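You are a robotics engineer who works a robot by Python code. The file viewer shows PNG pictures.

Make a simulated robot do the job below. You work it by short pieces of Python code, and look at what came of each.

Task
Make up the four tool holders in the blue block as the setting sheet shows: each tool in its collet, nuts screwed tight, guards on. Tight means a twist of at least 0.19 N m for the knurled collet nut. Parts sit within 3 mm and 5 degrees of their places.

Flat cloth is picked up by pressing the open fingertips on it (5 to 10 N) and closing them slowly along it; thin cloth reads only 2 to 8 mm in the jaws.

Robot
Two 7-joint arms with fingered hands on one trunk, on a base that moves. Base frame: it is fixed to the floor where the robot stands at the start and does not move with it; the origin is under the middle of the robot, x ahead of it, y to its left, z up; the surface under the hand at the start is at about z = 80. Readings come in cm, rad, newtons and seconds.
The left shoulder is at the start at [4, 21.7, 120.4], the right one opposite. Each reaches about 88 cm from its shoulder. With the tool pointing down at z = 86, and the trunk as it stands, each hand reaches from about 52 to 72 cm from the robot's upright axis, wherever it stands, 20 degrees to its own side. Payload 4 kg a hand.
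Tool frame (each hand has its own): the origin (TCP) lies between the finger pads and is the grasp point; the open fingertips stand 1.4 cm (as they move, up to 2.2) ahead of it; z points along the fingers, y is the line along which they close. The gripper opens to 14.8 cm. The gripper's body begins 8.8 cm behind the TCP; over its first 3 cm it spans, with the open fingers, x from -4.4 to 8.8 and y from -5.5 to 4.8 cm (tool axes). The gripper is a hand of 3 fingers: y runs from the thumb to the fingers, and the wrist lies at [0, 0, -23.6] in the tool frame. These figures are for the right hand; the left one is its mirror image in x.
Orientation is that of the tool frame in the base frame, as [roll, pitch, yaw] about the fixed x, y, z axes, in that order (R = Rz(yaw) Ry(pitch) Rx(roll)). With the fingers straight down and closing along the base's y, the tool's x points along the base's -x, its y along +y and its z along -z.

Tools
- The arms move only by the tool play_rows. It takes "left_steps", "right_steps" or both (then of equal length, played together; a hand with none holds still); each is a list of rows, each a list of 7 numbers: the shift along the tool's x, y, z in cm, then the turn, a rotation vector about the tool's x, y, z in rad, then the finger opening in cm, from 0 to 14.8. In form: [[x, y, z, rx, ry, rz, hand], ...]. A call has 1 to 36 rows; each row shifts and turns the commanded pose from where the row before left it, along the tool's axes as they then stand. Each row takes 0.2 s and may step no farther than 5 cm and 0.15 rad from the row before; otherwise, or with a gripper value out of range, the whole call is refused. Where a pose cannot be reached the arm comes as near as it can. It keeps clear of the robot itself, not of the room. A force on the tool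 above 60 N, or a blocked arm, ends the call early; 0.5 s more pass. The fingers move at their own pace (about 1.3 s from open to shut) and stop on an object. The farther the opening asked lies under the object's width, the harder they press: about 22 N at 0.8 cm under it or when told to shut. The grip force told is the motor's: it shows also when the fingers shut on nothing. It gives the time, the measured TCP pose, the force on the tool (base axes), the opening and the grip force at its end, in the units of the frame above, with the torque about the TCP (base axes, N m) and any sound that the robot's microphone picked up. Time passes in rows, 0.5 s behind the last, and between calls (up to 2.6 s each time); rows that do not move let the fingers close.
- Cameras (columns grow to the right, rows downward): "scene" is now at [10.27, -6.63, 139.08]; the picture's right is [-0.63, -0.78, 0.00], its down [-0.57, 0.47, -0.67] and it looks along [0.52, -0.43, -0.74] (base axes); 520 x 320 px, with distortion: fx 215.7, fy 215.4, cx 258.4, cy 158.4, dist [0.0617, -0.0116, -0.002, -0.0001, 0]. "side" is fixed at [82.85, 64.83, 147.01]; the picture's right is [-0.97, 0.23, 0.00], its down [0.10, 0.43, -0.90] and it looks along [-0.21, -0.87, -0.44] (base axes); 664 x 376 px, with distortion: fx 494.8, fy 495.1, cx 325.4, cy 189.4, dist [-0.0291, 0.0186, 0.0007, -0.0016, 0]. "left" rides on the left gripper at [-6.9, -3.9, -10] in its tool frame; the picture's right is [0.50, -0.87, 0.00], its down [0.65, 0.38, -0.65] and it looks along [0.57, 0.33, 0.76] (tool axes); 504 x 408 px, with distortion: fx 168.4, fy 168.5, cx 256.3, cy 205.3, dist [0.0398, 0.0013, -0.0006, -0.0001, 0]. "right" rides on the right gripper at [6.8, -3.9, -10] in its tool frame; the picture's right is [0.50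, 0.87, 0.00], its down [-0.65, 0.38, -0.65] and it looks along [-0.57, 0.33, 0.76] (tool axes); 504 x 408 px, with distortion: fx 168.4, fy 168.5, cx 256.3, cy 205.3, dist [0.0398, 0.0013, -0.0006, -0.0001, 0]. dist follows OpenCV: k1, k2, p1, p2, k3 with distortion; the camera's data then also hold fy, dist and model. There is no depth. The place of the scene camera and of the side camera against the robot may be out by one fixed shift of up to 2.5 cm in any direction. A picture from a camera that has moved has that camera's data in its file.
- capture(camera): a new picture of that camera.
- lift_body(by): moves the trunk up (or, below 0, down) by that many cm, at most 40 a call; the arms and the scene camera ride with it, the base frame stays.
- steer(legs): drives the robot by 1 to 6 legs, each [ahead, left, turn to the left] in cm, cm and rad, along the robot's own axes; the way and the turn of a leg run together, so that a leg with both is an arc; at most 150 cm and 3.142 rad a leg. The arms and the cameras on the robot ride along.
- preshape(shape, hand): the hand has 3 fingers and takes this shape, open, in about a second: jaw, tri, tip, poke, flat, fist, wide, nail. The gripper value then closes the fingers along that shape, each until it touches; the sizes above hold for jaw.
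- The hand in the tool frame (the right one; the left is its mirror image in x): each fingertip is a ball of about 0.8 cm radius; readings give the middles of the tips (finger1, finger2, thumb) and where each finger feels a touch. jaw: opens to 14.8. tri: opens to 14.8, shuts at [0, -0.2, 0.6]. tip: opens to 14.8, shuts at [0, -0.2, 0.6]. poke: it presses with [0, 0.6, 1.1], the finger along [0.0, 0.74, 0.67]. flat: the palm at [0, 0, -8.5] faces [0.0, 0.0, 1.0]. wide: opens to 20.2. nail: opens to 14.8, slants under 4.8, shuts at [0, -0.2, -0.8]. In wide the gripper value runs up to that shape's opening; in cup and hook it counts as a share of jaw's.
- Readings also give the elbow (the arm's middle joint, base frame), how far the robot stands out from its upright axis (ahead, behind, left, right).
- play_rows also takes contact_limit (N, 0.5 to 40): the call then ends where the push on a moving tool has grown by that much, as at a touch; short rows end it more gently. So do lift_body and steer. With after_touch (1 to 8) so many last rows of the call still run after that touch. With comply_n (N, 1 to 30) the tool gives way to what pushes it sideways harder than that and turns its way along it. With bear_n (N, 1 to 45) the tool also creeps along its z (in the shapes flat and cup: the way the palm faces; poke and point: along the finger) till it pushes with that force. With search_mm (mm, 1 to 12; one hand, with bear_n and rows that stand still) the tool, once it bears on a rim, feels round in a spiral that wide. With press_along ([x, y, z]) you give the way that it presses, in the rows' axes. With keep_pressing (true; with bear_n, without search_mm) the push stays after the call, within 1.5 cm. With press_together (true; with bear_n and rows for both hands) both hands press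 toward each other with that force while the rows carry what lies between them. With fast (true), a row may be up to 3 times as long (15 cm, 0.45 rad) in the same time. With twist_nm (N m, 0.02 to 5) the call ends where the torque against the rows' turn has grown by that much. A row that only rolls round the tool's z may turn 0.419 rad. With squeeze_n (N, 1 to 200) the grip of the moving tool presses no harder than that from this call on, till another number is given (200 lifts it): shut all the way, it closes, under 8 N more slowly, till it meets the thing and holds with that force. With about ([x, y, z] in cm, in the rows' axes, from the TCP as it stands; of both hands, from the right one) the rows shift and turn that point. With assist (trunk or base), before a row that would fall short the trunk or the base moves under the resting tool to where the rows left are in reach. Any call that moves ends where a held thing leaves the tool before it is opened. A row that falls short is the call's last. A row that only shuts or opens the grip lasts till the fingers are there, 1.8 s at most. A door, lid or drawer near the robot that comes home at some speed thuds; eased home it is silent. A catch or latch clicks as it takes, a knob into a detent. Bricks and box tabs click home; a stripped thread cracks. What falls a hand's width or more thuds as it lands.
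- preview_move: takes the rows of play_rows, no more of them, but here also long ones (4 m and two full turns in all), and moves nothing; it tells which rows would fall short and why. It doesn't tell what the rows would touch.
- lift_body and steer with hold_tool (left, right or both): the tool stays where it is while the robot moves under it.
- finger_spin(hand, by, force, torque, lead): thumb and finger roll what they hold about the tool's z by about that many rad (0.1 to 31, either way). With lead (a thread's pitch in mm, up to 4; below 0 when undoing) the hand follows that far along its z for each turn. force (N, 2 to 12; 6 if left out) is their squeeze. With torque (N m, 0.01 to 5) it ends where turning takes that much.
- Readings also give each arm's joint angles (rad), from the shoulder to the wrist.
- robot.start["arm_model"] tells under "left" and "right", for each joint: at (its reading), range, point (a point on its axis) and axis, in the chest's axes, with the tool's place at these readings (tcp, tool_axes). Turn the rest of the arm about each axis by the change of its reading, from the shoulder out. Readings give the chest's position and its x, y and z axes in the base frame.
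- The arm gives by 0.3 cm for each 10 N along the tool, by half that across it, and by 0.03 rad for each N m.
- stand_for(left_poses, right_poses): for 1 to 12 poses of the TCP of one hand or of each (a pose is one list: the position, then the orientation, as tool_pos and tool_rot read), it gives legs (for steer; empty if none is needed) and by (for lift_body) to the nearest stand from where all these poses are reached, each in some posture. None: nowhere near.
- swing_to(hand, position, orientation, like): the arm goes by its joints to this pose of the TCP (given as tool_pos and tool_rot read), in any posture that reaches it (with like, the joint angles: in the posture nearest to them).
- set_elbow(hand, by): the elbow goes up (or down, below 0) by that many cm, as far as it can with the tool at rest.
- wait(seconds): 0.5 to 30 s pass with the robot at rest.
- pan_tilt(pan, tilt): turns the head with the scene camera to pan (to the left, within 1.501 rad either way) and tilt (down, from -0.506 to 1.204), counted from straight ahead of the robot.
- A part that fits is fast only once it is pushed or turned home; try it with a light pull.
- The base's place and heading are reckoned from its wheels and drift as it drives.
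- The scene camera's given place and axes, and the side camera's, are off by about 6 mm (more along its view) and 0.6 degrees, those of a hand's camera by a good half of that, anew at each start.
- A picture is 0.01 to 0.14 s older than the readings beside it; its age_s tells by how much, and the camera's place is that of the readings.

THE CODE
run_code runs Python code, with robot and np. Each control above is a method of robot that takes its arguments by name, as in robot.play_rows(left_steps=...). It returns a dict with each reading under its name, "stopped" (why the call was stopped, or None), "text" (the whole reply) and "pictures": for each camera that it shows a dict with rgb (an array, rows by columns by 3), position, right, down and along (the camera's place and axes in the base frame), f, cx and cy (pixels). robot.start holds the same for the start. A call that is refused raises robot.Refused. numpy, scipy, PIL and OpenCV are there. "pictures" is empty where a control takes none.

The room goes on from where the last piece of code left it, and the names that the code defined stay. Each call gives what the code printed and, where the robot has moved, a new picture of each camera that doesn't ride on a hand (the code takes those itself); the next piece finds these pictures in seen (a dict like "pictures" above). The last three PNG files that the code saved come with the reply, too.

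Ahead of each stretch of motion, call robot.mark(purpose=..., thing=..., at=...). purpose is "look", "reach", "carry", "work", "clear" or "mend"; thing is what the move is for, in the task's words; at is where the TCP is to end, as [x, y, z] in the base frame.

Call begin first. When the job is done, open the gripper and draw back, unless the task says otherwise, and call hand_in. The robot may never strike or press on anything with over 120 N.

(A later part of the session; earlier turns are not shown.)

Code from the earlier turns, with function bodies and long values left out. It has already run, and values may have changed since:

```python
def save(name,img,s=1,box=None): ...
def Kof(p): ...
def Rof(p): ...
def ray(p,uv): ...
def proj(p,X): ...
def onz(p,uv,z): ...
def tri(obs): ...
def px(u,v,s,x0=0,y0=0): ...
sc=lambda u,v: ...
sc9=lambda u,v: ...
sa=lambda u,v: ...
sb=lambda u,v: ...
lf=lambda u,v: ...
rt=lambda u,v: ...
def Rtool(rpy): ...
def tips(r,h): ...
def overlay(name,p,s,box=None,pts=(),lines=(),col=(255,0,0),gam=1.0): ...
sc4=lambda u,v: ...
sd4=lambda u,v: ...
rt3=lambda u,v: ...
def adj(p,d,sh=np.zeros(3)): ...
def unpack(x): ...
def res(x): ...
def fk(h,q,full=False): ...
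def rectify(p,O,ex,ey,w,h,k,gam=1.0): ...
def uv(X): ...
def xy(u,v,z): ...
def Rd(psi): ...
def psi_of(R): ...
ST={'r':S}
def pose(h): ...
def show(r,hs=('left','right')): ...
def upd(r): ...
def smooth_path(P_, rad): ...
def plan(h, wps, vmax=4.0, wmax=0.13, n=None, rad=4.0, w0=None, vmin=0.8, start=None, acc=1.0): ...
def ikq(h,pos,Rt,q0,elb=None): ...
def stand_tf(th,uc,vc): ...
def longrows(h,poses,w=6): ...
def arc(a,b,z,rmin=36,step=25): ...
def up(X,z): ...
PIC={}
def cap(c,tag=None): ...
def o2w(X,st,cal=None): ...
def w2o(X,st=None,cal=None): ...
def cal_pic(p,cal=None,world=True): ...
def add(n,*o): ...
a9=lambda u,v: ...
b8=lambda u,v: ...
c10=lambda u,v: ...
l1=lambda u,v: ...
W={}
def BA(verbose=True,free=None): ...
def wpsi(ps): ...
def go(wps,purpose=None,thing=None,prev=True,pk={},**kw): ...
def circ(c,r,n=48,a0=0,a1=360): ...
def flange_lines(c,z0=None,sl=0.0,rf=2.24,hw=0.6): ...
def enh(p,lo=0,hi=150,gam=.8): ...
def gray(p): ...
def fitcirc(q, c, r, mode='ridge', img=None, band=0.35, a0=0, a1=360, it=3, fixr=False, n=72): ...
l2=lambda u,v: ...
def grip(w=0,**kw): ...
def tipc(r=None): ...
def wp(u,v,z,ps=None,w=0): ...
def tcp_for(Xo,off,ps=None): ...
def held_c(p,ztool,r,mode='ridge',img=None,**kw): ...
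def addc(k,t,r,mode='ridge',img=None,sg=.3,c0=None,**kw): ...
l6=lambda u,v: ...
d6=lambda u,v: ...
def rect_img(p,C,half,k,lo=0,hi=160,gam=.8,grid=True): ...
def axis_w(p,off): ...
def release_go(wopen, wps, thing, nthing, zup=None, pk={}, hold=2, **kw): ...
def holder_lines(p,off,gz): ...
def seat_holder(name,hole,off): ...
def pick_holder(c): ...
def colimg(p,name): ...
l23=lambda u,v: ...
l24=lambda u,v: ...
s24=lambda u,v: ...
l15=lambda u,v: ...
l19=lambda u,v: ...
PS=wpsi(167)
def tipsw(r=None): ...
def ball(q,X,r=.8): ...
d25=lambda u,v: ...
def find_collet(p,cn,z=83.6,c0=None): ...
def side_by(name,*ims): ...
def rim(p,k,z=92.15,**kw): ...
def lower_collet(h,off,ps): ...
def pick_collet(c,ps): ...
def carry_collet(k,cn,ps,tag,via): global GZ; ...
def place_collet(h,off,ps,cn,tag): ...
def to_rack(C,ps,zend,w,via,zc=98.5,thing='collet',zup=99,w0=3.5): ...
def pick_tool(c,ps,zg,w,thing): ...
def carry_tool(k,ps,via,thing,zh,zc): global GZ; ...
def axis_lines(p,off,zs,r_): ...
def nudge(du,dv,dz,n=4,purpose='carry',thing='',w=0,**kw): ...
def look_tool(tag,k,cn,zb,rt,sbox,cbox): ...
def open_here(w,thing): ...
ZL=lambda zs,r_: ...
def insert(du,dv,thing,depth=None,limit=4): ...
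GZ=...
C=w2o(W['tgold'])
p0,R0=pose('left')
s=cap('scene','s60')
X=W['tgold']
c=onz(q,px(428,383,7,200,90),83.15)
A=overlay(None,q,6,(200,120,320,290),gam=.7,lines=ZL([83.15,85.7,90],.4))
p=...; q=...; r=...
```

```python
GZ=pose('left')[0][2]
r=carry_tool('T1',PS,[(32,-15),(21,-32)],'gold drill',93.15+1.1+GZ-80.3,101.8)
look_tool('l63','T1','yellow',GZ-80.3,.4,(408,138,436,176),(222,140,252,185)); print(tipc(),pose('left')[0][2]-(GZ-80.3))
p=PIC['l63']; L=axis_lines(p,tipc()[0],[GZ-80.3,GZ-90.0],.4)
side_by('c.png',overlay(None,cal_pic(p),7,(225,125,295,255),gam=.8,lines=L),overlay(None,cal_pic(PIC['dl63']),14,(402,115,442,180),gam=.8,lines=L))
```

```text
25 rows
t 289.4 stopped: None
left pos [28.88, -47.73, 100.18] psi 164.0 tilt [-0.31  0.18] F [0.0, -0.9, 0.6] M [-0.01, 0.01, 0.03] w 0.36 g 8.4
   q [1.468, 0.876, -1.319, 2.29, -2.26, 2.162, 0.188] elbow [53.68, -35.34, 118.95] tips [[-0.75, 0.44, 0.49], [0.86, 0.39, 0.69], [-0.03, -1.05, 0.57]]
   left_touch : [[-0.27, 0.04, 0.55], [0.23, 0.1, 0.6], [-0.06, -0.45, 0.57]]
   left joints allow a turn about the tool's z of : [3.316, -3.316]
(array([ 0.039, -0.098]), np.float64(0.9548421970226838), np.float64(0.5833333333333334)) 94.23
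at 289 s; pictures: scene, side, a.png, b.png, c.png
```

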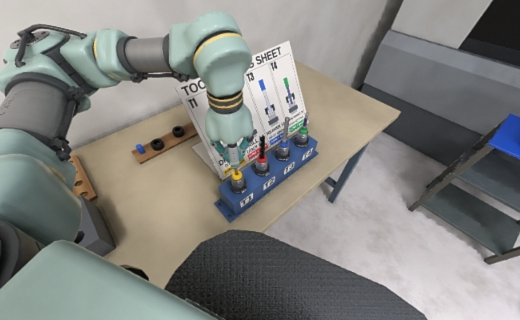

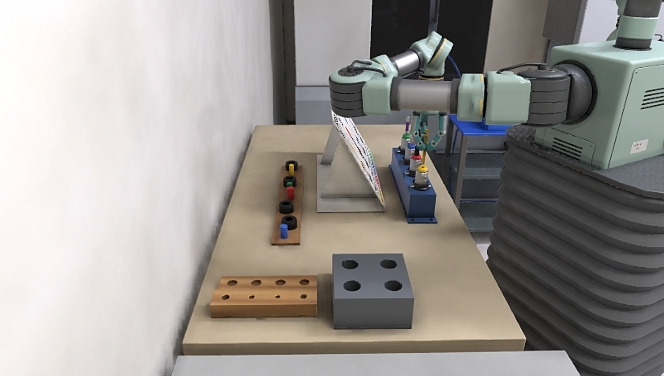

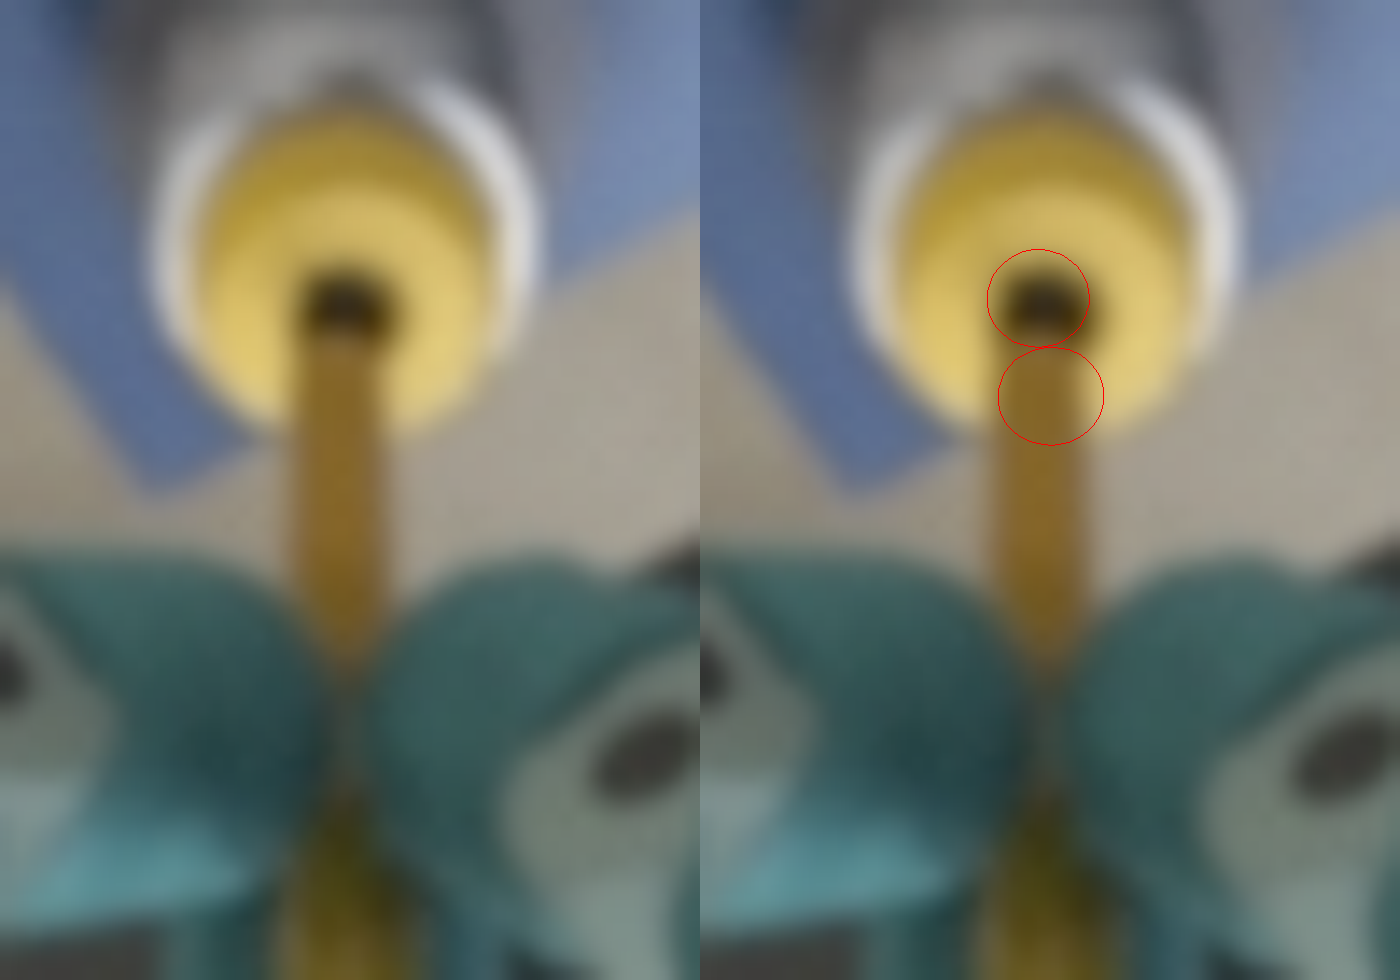

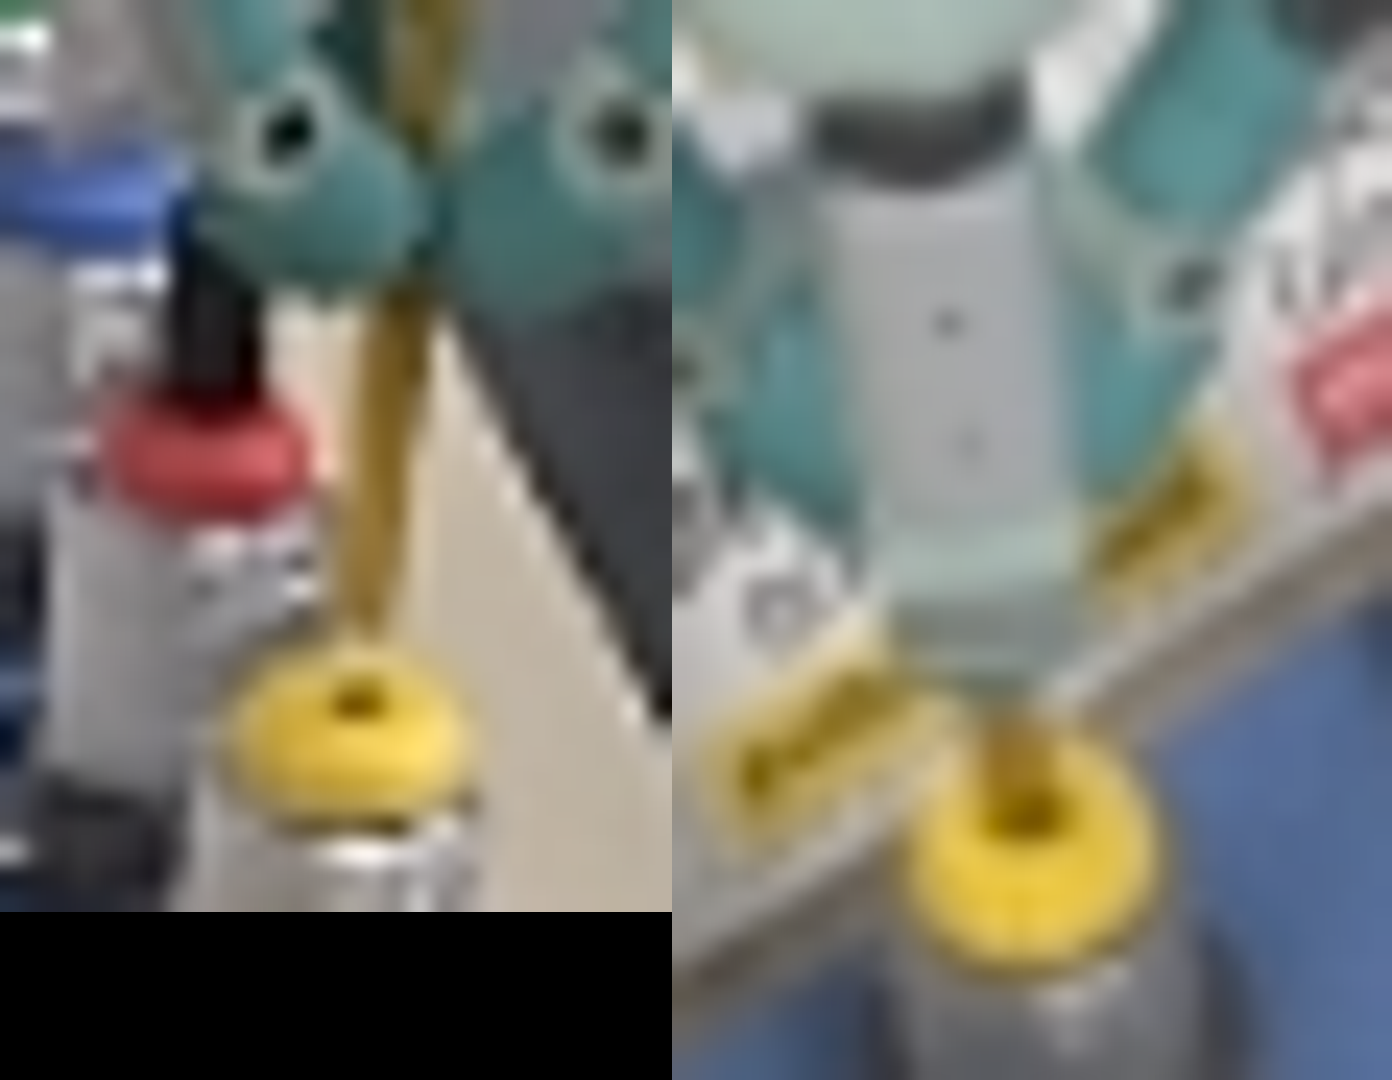

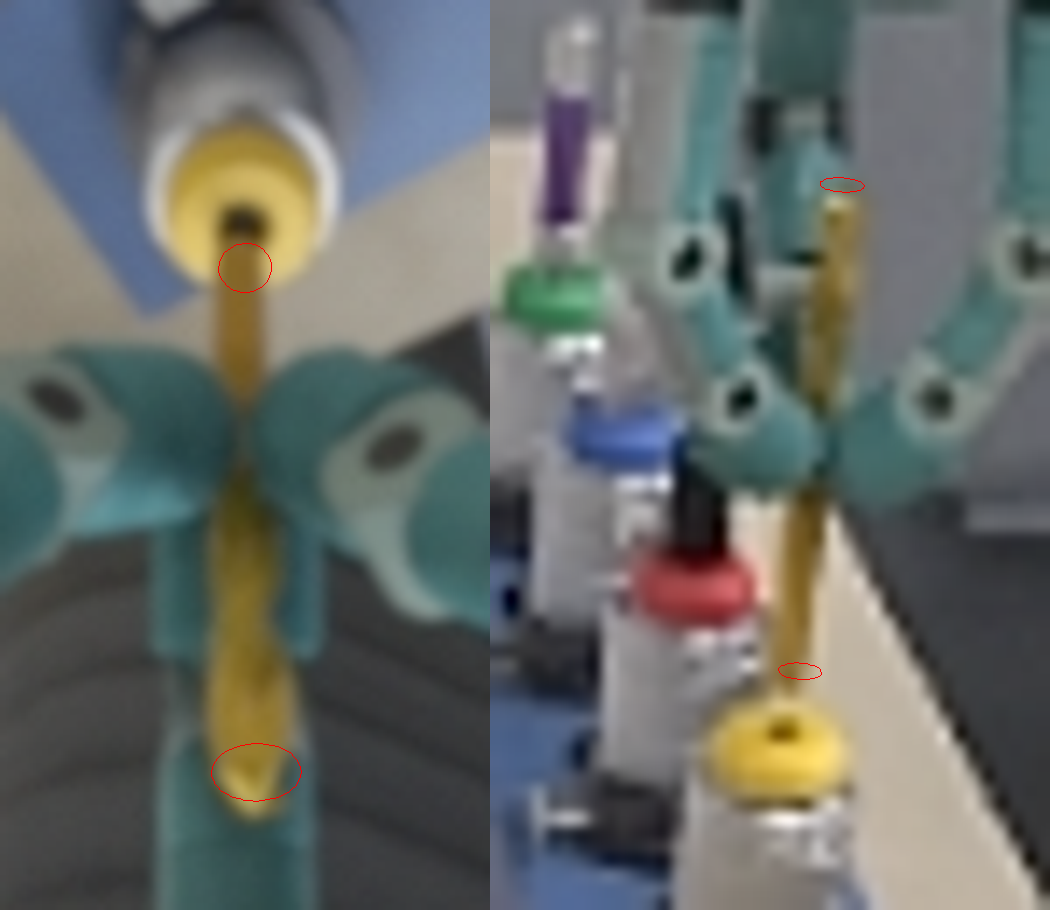

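```python
r=nudge(0,-.08,-.7,n=3,thing='gold drill',contact_limit=3)
look_tool('l64','T1','yellow',GZ-80.3,.4,(408,146,436,180),(222,155,252,189)); print(pose('left')[0][2]-(GZ-80.3))
```

```text
t 290.5 stopped: None
left pos [28.82, -47.78, 99.46] psi 164.0 tilt [-0.25  0.17] F [0.1, 0.3, -0.6] M [0.01, -0.01, -0.02] w 0.36 g 8.3
   q [1.452, 0.874, -1.326, 2.292, -2.272, 2.15, 0.197] elbow [53.86, -35.24, 118.7] tips [[-0.75, 0.44, 0.49], [0.86, 0.39, 0.69], [-0.03, -1.05, 0.57]]
   left_touch : [[-0.35, 0.06, 0.47], [0.28, 0.1, 0.61], [-0.02, -0.54, 0.57]]
   left joints allow a turn about the tool's z of : [3.491, -3.316]
93.50999999999999
at 290 s; pictures: scene, side, a.png, b.png
```

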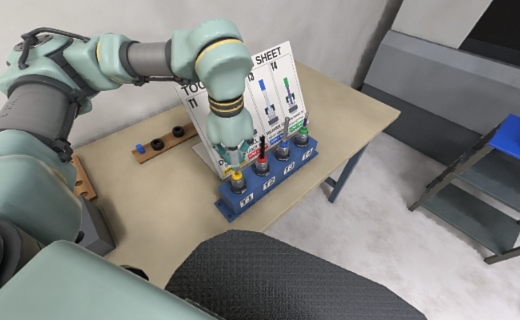

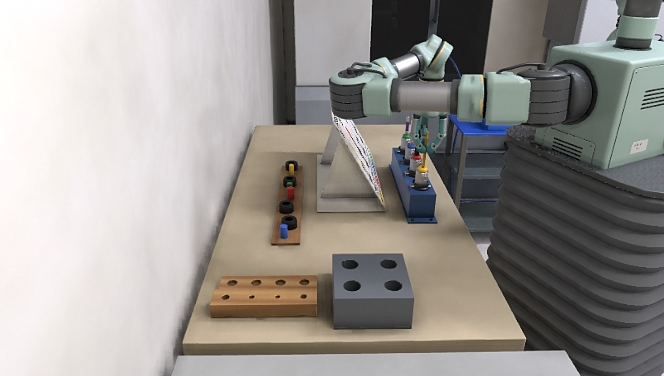

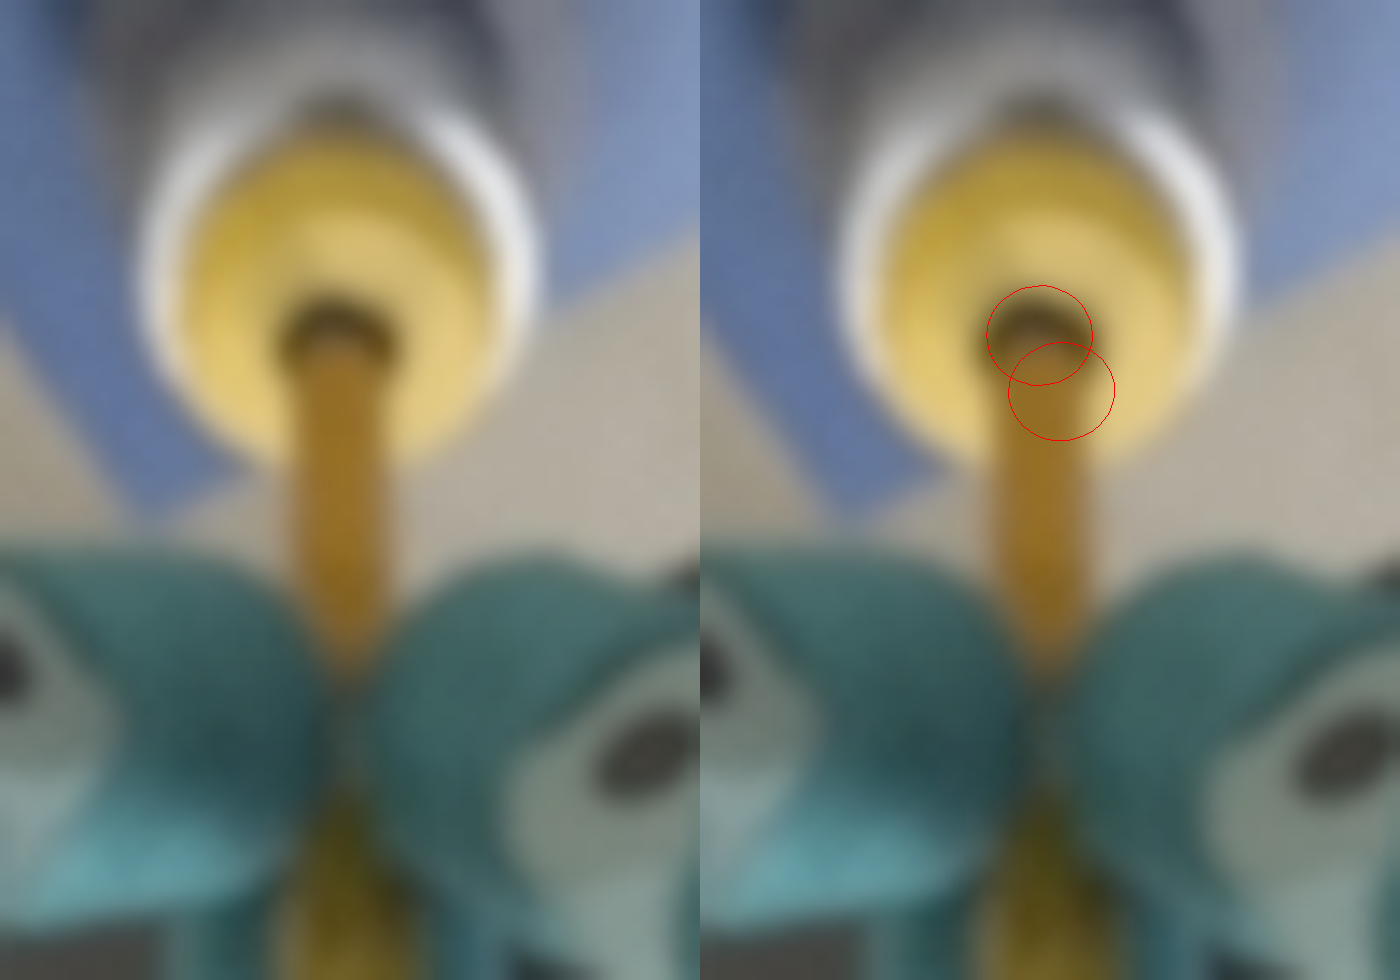

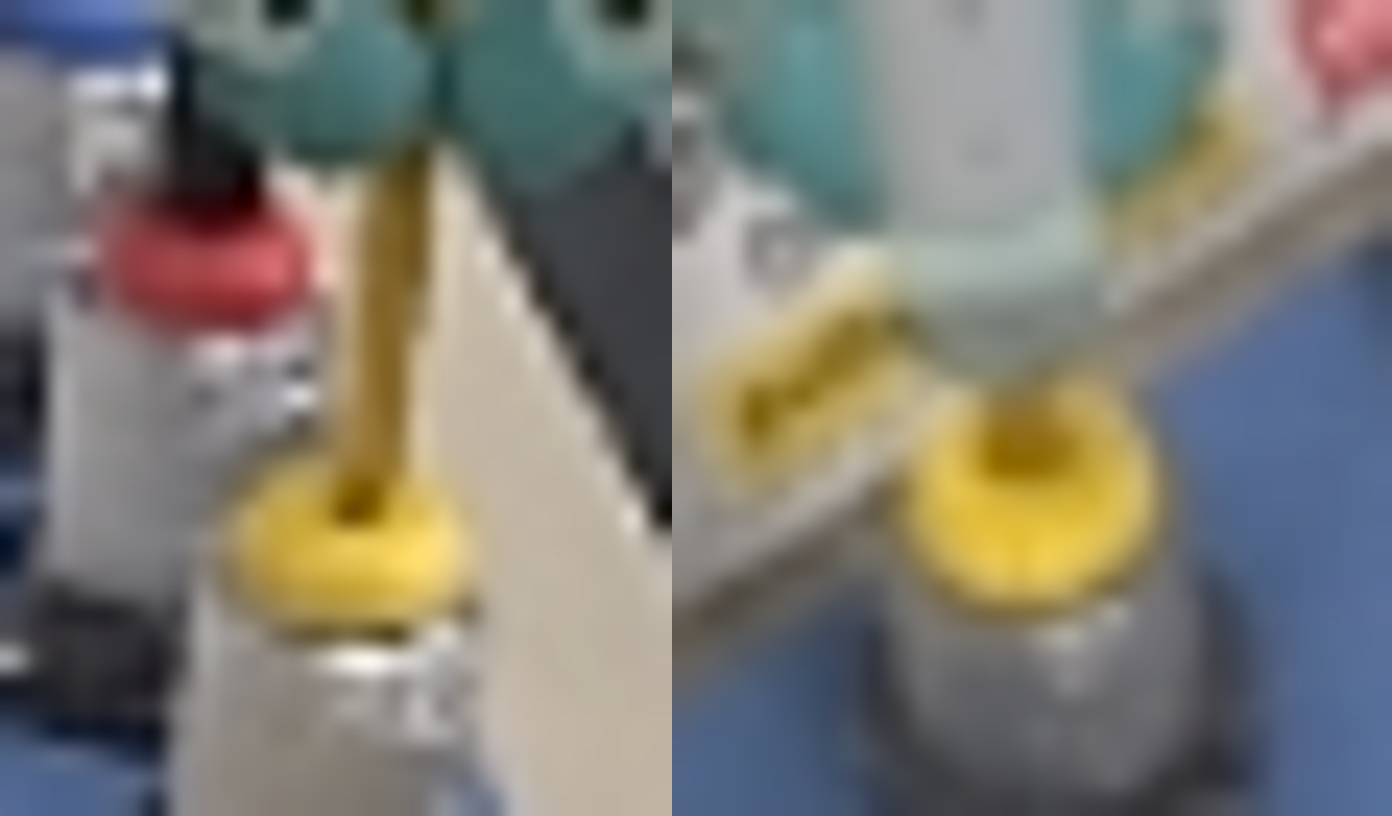

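```python
import inspect
r=insert(.04,0,'gold drill')
```

```text
t 294.3 stopped: stopped in row 17 (left hand): the force on the tool changed by as much as was asked; the commanded pose now lies on the row's line, as far along as the tool got
left pos [29.03, -47.8, 95.95] psi 164.0 tilt [-0.14  0.14] F [-0.1, -0.3, 1.8] M [-0.02, -0.02, 0.0] w 0.42 g 11.2
   q [1.374, 0.881, -1.363, 2.293, -2.339, 2.086, 0.22] elbow [53.55, -35.01, 116.25] tips [[-0.76, 0.22, 0.44], [0.64, 0.38, 0.6], [-0.03, -1.05, 0.57]]
   left_touch : [[-0.39, 0.1, 0.44], [0.21, 0.08, 0.64], [-0.03, -0.52, 0.59]]
   left joints allow a turn about the tool's z of : [3.491, -3.142]
   stopped in row 17 (left hand) : the force on the tool changed by as much as was asked; the commanded pose now lies on the row's line, as far along as the tool got
end of tool at 90.0
at 294 s; pictures: scene, side
```

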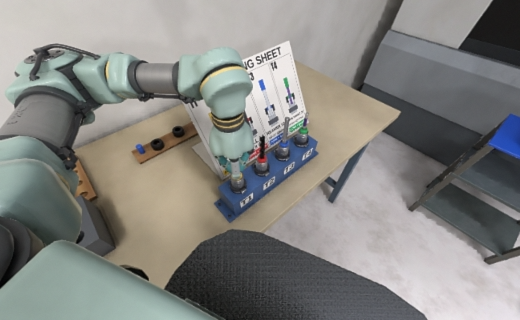

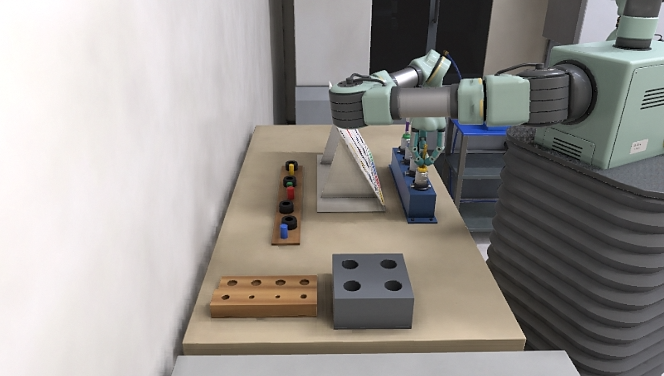

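```python
p=cap('left','g1'); d=cap('side','dg1'); s=cap('scene','sg1')
side_by('a.png',overlay(None,cal_pic(p),7,(200,120,320,240),gam=.8))
side_by('b.png',overlay(None,cal_pic(d),14,(398,115,446,190),gam=.8),overlay(None,cal_pic(s),10,(215,110,325,205),gam=.8))
r=robot.wait(seconds=0.5); upd(r); show(r,('left',))
```

```text
t 294.8 stopped: None
left pos [29.07, -47.85, 95.9] psi 163.9 tilt [-0.1   0.06] F [0.5, 0.3, 0.7] M [0.01, 0.02, -0.04] w 0.4 g 8.0
   q [1.374, 0.885, -1.363, 2.293, -2.337, 2.084, 0.216] elbow [53.74, -34.89, 116.3] tips [[-0.75, 0.39, 0.49], [0.64, 0.38, 0.6], [-0.03, -1.05, 0.57]]
   left_mean force : [0.58, -0.75, 1.04]
   left_touch : [[-0.32, 0.07, 0.52], [0.3, 0.09, 0.57], [-0.02, -0.49, 0.65]]
   right_mean force : [0.06, -0.16, 0.07]
at 295 s; pictures: scene, side, a.png, b.png
```

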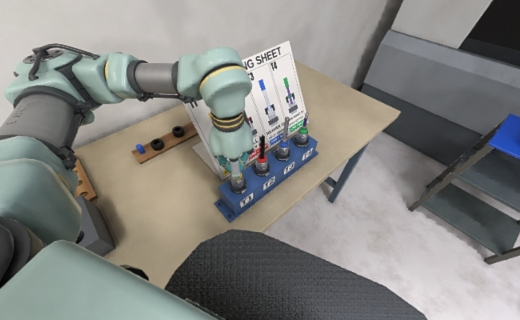

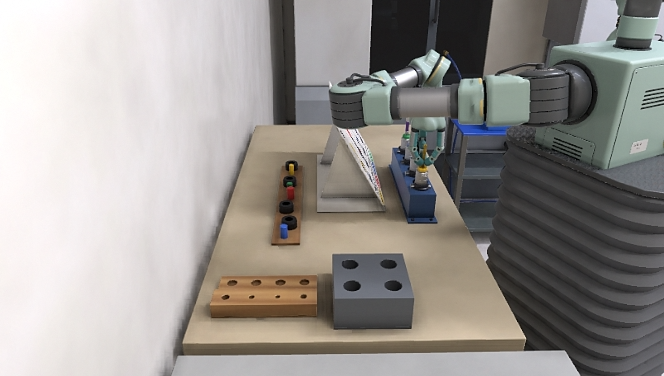

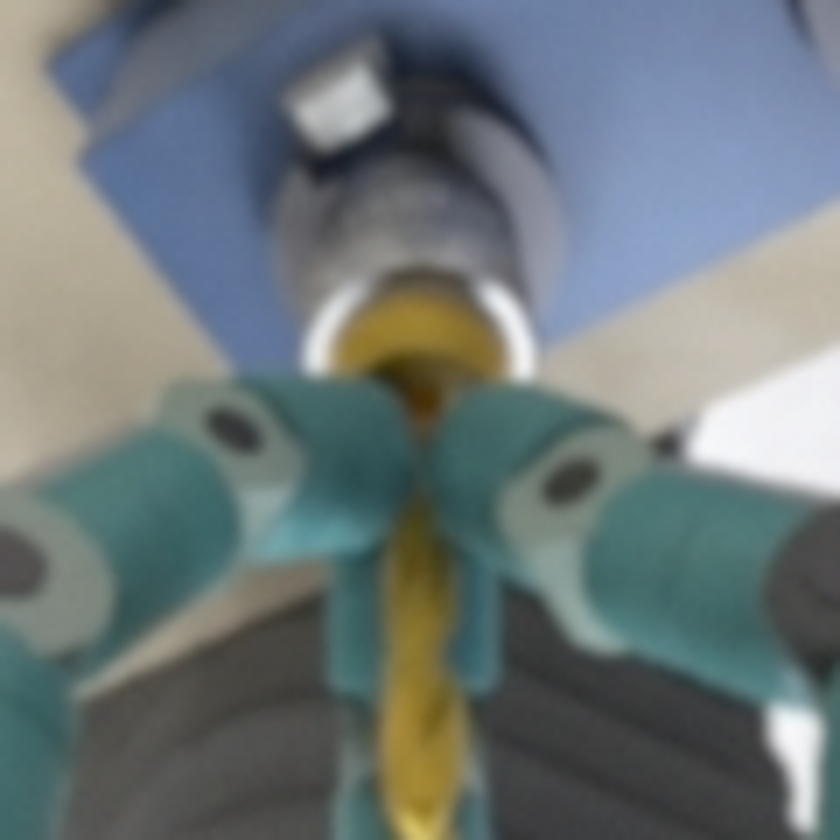

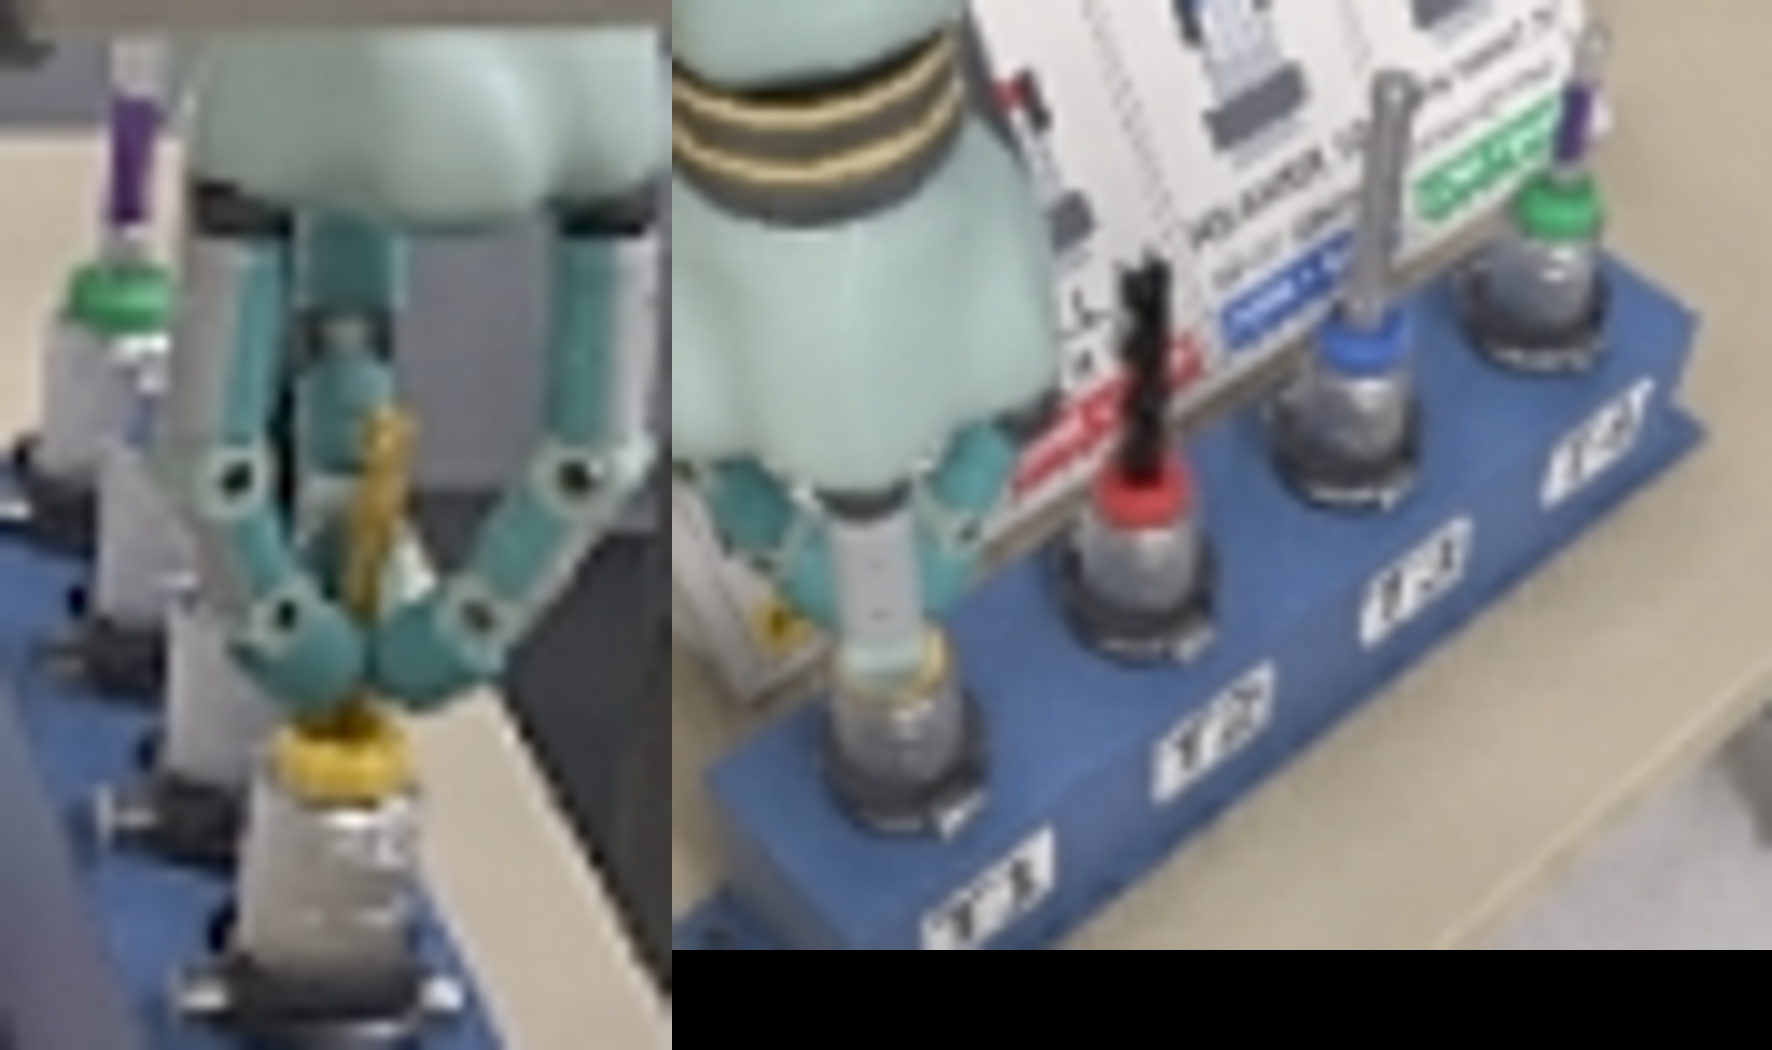

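```python
open_here(2.5,'gold drill')
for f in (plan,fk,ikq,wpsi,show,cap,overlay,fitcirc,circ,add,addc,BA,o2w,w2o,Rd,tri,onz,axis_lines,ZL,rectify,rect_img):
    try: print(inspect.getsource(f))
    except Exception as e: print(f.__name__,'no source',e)
print({k:np.round(uv(v),2).tolist() for k,v in W.items()})
```

```text
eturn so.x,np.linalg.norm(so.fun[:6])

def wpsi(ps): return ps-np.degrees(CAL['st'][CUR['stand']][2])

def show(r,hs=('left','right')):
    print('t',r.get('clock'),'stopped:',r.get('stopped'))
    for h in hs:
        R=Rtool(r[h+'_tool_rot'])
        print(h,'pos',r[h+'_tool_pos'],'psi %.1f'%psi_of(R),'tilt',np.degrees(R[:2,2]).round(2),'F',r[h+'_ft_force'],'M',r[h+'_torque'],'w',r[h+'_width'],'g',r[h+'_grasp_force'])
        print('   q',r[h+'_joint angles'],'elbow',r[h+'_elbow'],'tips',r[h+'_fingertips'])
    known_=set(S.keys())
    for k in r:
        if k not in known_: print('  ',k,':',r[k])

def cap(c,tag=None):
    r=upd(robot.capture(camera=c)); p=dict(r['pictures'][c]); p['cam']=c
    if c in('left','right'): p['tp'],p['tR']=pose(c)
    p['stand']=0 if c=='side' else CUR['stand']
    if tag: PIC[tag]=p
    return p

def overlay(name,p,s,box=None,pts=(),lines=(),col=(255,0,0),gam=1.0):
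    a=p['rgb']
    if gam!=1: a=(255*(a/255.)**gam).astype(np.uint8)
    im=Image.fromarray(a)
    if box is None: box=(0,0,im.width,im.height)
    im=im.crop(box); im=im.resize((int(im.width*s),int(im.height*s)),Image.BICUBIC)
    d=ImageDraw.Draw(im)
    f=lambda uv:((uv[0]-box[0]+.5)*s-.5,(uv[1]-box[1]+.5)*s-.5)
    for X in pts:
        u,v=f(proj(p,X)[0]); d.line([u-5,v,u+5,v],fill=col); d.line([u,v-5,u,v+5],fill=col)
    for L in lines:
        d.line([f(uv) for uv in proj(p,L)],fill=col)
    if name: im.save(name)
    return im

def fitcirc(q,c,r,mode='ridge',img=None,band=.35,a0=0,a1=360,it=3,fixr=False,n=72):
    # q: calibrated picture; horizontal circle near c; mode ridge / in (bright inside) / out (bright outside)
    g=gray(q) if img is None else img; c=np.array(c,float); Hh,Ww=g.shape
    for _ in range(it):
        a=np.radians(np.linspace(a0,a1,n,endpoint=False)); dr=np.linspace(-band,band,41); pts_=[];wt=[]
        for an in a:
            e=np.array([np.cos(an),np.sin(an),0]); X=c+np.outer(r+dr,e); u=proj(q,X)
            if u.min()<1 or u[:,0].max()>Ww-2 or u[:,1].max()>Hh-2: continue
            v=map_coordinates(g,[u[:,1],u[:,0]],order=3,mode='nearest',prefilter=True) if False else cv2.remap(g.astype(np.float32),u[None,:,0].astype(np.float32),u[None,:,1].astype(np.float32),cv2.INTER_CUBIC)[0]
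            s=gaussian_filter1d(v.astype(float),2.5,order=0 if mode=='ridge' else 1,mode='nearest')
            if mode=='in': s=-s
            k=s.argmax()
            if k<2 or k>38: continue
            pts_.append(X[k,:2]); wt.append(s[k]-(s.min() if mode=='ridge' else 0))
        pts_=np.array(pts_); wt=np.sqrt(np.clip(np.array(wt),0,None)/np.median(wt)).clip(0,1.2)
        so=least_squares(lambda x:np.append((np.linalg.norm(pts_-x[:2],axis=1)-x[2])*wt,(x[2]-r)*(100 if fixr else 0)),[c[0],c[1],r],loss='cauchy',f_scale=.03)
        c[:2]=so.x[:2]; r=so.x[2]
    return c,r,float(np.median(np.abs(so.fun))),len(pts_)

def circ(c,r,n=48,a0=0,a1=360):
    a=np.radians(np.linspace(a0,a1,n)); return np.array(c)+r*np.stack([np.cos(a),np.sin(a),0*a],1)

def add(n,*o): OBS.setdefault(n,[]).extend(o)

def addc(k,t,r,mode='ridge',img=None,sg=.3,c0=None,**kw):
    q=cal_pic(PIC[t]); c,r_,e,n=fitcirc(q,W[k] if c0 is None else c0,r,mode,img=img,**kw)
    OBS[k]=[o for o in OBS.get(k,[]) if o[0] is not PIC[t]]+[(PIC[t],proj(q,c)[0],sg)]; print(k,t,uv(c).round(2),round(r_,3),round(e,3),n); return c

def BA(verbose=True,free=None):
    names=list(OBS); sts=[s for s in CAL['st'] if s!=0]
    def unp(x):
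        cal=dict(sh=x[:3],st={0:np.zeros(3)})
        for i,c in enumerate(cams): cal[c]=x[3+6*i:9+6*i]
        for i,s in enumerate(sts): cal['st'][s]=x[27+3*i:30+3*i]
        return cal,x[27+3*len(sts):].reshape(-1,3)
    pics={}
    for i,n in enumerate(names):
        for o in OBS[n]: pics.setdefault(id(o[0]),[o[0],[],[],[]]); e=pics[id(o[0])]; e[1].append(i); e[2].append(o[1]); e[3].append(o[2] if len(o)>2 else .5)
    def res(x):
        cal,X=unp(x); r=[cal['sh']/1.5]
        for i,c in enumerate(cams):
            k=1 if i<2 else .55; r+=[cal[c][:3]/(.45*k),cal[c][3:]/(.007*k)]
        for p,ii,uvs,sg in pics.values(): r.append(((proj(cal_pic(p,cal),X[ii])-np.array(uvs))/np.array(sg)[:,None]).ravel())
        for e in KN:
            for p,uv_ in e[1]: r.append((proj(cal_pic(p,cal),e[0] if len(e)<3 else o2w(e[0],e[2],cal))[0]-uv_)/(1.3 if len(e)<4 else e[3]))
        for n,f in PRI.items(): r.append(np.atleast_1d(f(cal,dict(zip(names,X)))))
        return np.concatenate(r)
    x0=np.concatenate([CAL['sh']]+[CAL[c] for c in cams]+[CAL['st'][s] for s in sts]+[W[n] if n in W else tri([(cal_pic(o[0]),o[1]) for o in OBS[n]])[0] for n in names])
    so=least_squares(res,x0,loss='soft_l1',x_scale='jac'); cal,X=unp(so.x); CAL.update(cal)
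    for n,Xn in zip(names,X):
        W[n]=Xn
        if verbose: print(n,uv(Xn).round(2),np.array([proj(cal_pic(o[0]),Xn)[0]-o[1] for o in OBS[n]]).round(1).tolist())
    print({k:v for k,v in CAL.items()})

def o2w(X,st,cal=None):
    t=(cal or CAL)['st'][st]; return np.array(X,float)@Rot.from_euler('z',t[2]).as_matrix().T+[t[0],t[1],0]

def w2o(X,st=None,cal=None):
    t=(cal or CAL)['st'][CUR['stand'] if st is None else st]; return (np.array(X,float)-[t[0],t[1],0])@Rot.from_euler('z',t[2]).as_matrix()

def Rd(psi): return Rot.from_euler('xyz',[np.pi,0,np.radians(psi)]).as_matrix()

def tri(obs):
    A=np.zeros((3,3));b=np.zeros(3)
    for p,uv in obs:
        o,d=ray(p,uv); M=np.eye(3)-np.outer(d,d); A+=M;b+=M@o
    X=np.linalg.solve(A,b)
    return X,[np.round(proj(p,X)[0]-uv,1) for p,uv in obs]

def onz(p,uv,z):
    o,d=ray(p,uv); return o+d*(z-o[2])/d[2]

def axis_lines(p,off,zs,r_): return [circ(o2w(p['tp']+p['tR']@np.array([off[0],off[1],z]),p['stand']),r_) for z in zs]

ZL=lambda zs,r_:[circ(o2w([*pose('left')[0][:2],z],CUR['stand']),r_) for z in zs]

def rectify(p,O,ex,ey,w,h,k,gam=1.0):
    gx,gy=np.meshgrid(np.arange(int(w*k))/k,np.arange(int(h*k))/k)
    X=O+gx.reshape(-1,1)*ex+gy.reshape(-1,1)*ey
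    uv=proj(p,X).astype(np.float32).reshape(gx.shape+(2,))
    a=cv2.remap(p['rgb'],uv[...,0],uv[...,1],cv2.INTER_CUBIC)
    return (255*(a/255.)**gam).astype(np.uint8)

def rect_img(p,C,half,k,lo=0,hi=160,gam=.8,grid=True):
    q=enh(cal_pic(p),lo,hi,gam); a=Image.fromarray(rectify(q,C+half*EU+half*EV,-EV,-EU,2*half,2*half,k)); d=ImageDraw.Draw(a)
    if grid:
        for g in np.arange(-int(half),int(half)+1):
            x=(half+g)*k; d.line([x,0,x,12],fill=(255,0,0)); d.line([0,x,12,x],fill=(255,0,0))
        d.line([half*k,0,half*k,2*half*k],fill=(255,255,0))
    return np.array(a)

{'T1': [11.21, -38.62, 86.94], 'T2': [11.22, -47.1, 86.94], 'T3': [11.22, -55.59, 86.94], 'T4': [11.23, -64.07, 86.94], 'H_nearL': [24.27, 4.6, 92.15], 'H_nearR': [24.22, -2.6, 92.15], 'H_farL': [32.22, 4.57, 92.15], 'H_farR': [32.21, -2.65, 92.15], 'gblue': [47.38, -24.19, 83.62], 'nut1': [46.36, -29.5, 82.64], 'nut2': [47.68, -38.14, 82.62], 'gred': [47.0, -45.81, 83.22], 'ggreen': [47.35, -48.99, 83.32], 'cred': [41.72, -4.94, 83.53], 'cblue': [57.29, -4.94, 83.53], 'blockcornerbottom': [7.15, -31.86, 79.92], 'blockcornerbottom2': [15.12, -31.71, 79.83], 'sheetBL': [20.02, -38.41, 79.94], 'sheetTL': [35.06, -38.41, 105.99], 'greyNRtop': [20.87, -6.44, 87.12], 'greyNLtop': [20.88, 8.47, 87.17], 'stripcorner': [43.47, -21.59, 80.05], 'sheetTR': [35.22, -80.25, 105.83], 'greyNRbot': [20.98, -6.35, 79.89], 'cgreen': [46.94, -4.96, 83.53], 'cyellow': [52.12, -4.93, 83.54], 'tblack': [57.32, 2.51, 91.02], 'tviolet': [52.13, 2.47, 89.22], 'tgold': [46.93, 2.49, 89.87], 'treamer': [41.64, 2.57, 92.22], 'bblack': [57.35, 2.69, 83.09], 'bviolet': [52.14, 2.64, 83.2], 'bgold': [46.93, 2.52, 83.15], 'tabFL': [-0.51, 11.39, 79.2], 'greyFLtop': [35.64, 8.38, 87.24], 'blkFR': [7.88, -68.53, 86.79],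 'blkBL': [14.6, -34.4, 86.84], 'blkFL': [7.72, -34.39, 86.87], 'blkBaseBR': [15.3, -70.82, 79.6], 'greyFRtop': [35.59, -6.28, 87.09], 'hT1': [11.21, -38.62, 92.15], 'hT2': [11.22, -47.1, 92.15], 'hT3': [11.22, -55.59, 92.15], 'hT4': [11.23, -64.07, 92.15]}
at 296 s; pictures: scene, side
```

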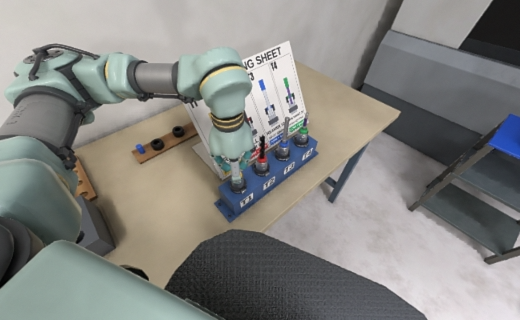

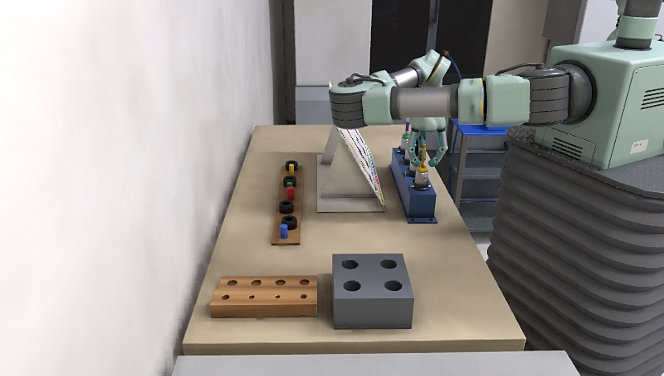

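```python
show(ST['r'],('left',))
d=cap('side','dn0'); s=cap('scene','sn0')
Ls=[circ(W[k],2.0) for k in('nut1','nut2')]+[circ(W[k]-[0,0,2.15],2.0) for k in('nut1','nut2')]
side_by('a.png',overlay(None,cal_pic(d),11,(265,150,310,250),gam=.7),overlay(None,cal_pic(d),11,(265,150,310,250),gam=.7,lines=Ls))
side_by('b.png',overlay(None,cal_pic(s),12,(125,115,200,170),gam=.7),overlay(None,cal_pic(s),12,(125,115,200,170),gam=.7,lines=Ls))
```

```text
t 296.1 stopped: None
left pos [29.05, -47.82, 95.89] psi 163.9 tilt [-0.23  0.22] F [-0.3, -0.1, -0.2] M [-0.06, 0.0, 0.01] w 2.46 g 0.1
   q [1.374, 0.885, -1.363, 2.293, -2.337, 2.084, 0.216] elbow [53.74, -34.89, 116.3] tips [[-1.84, 0.98, 0.49], [1.73, 1.02, 0.59], [-0.02, -2.11, 0.54]]
   left_mean force : [0.1, -0.2, 0.39]
   right_mean force : [0.09, 0.07, 0.12]
   left joints allow a turn about the tool's z of : [3.491, -3.142]
at 296 s; pictures: a.png, b.png
```

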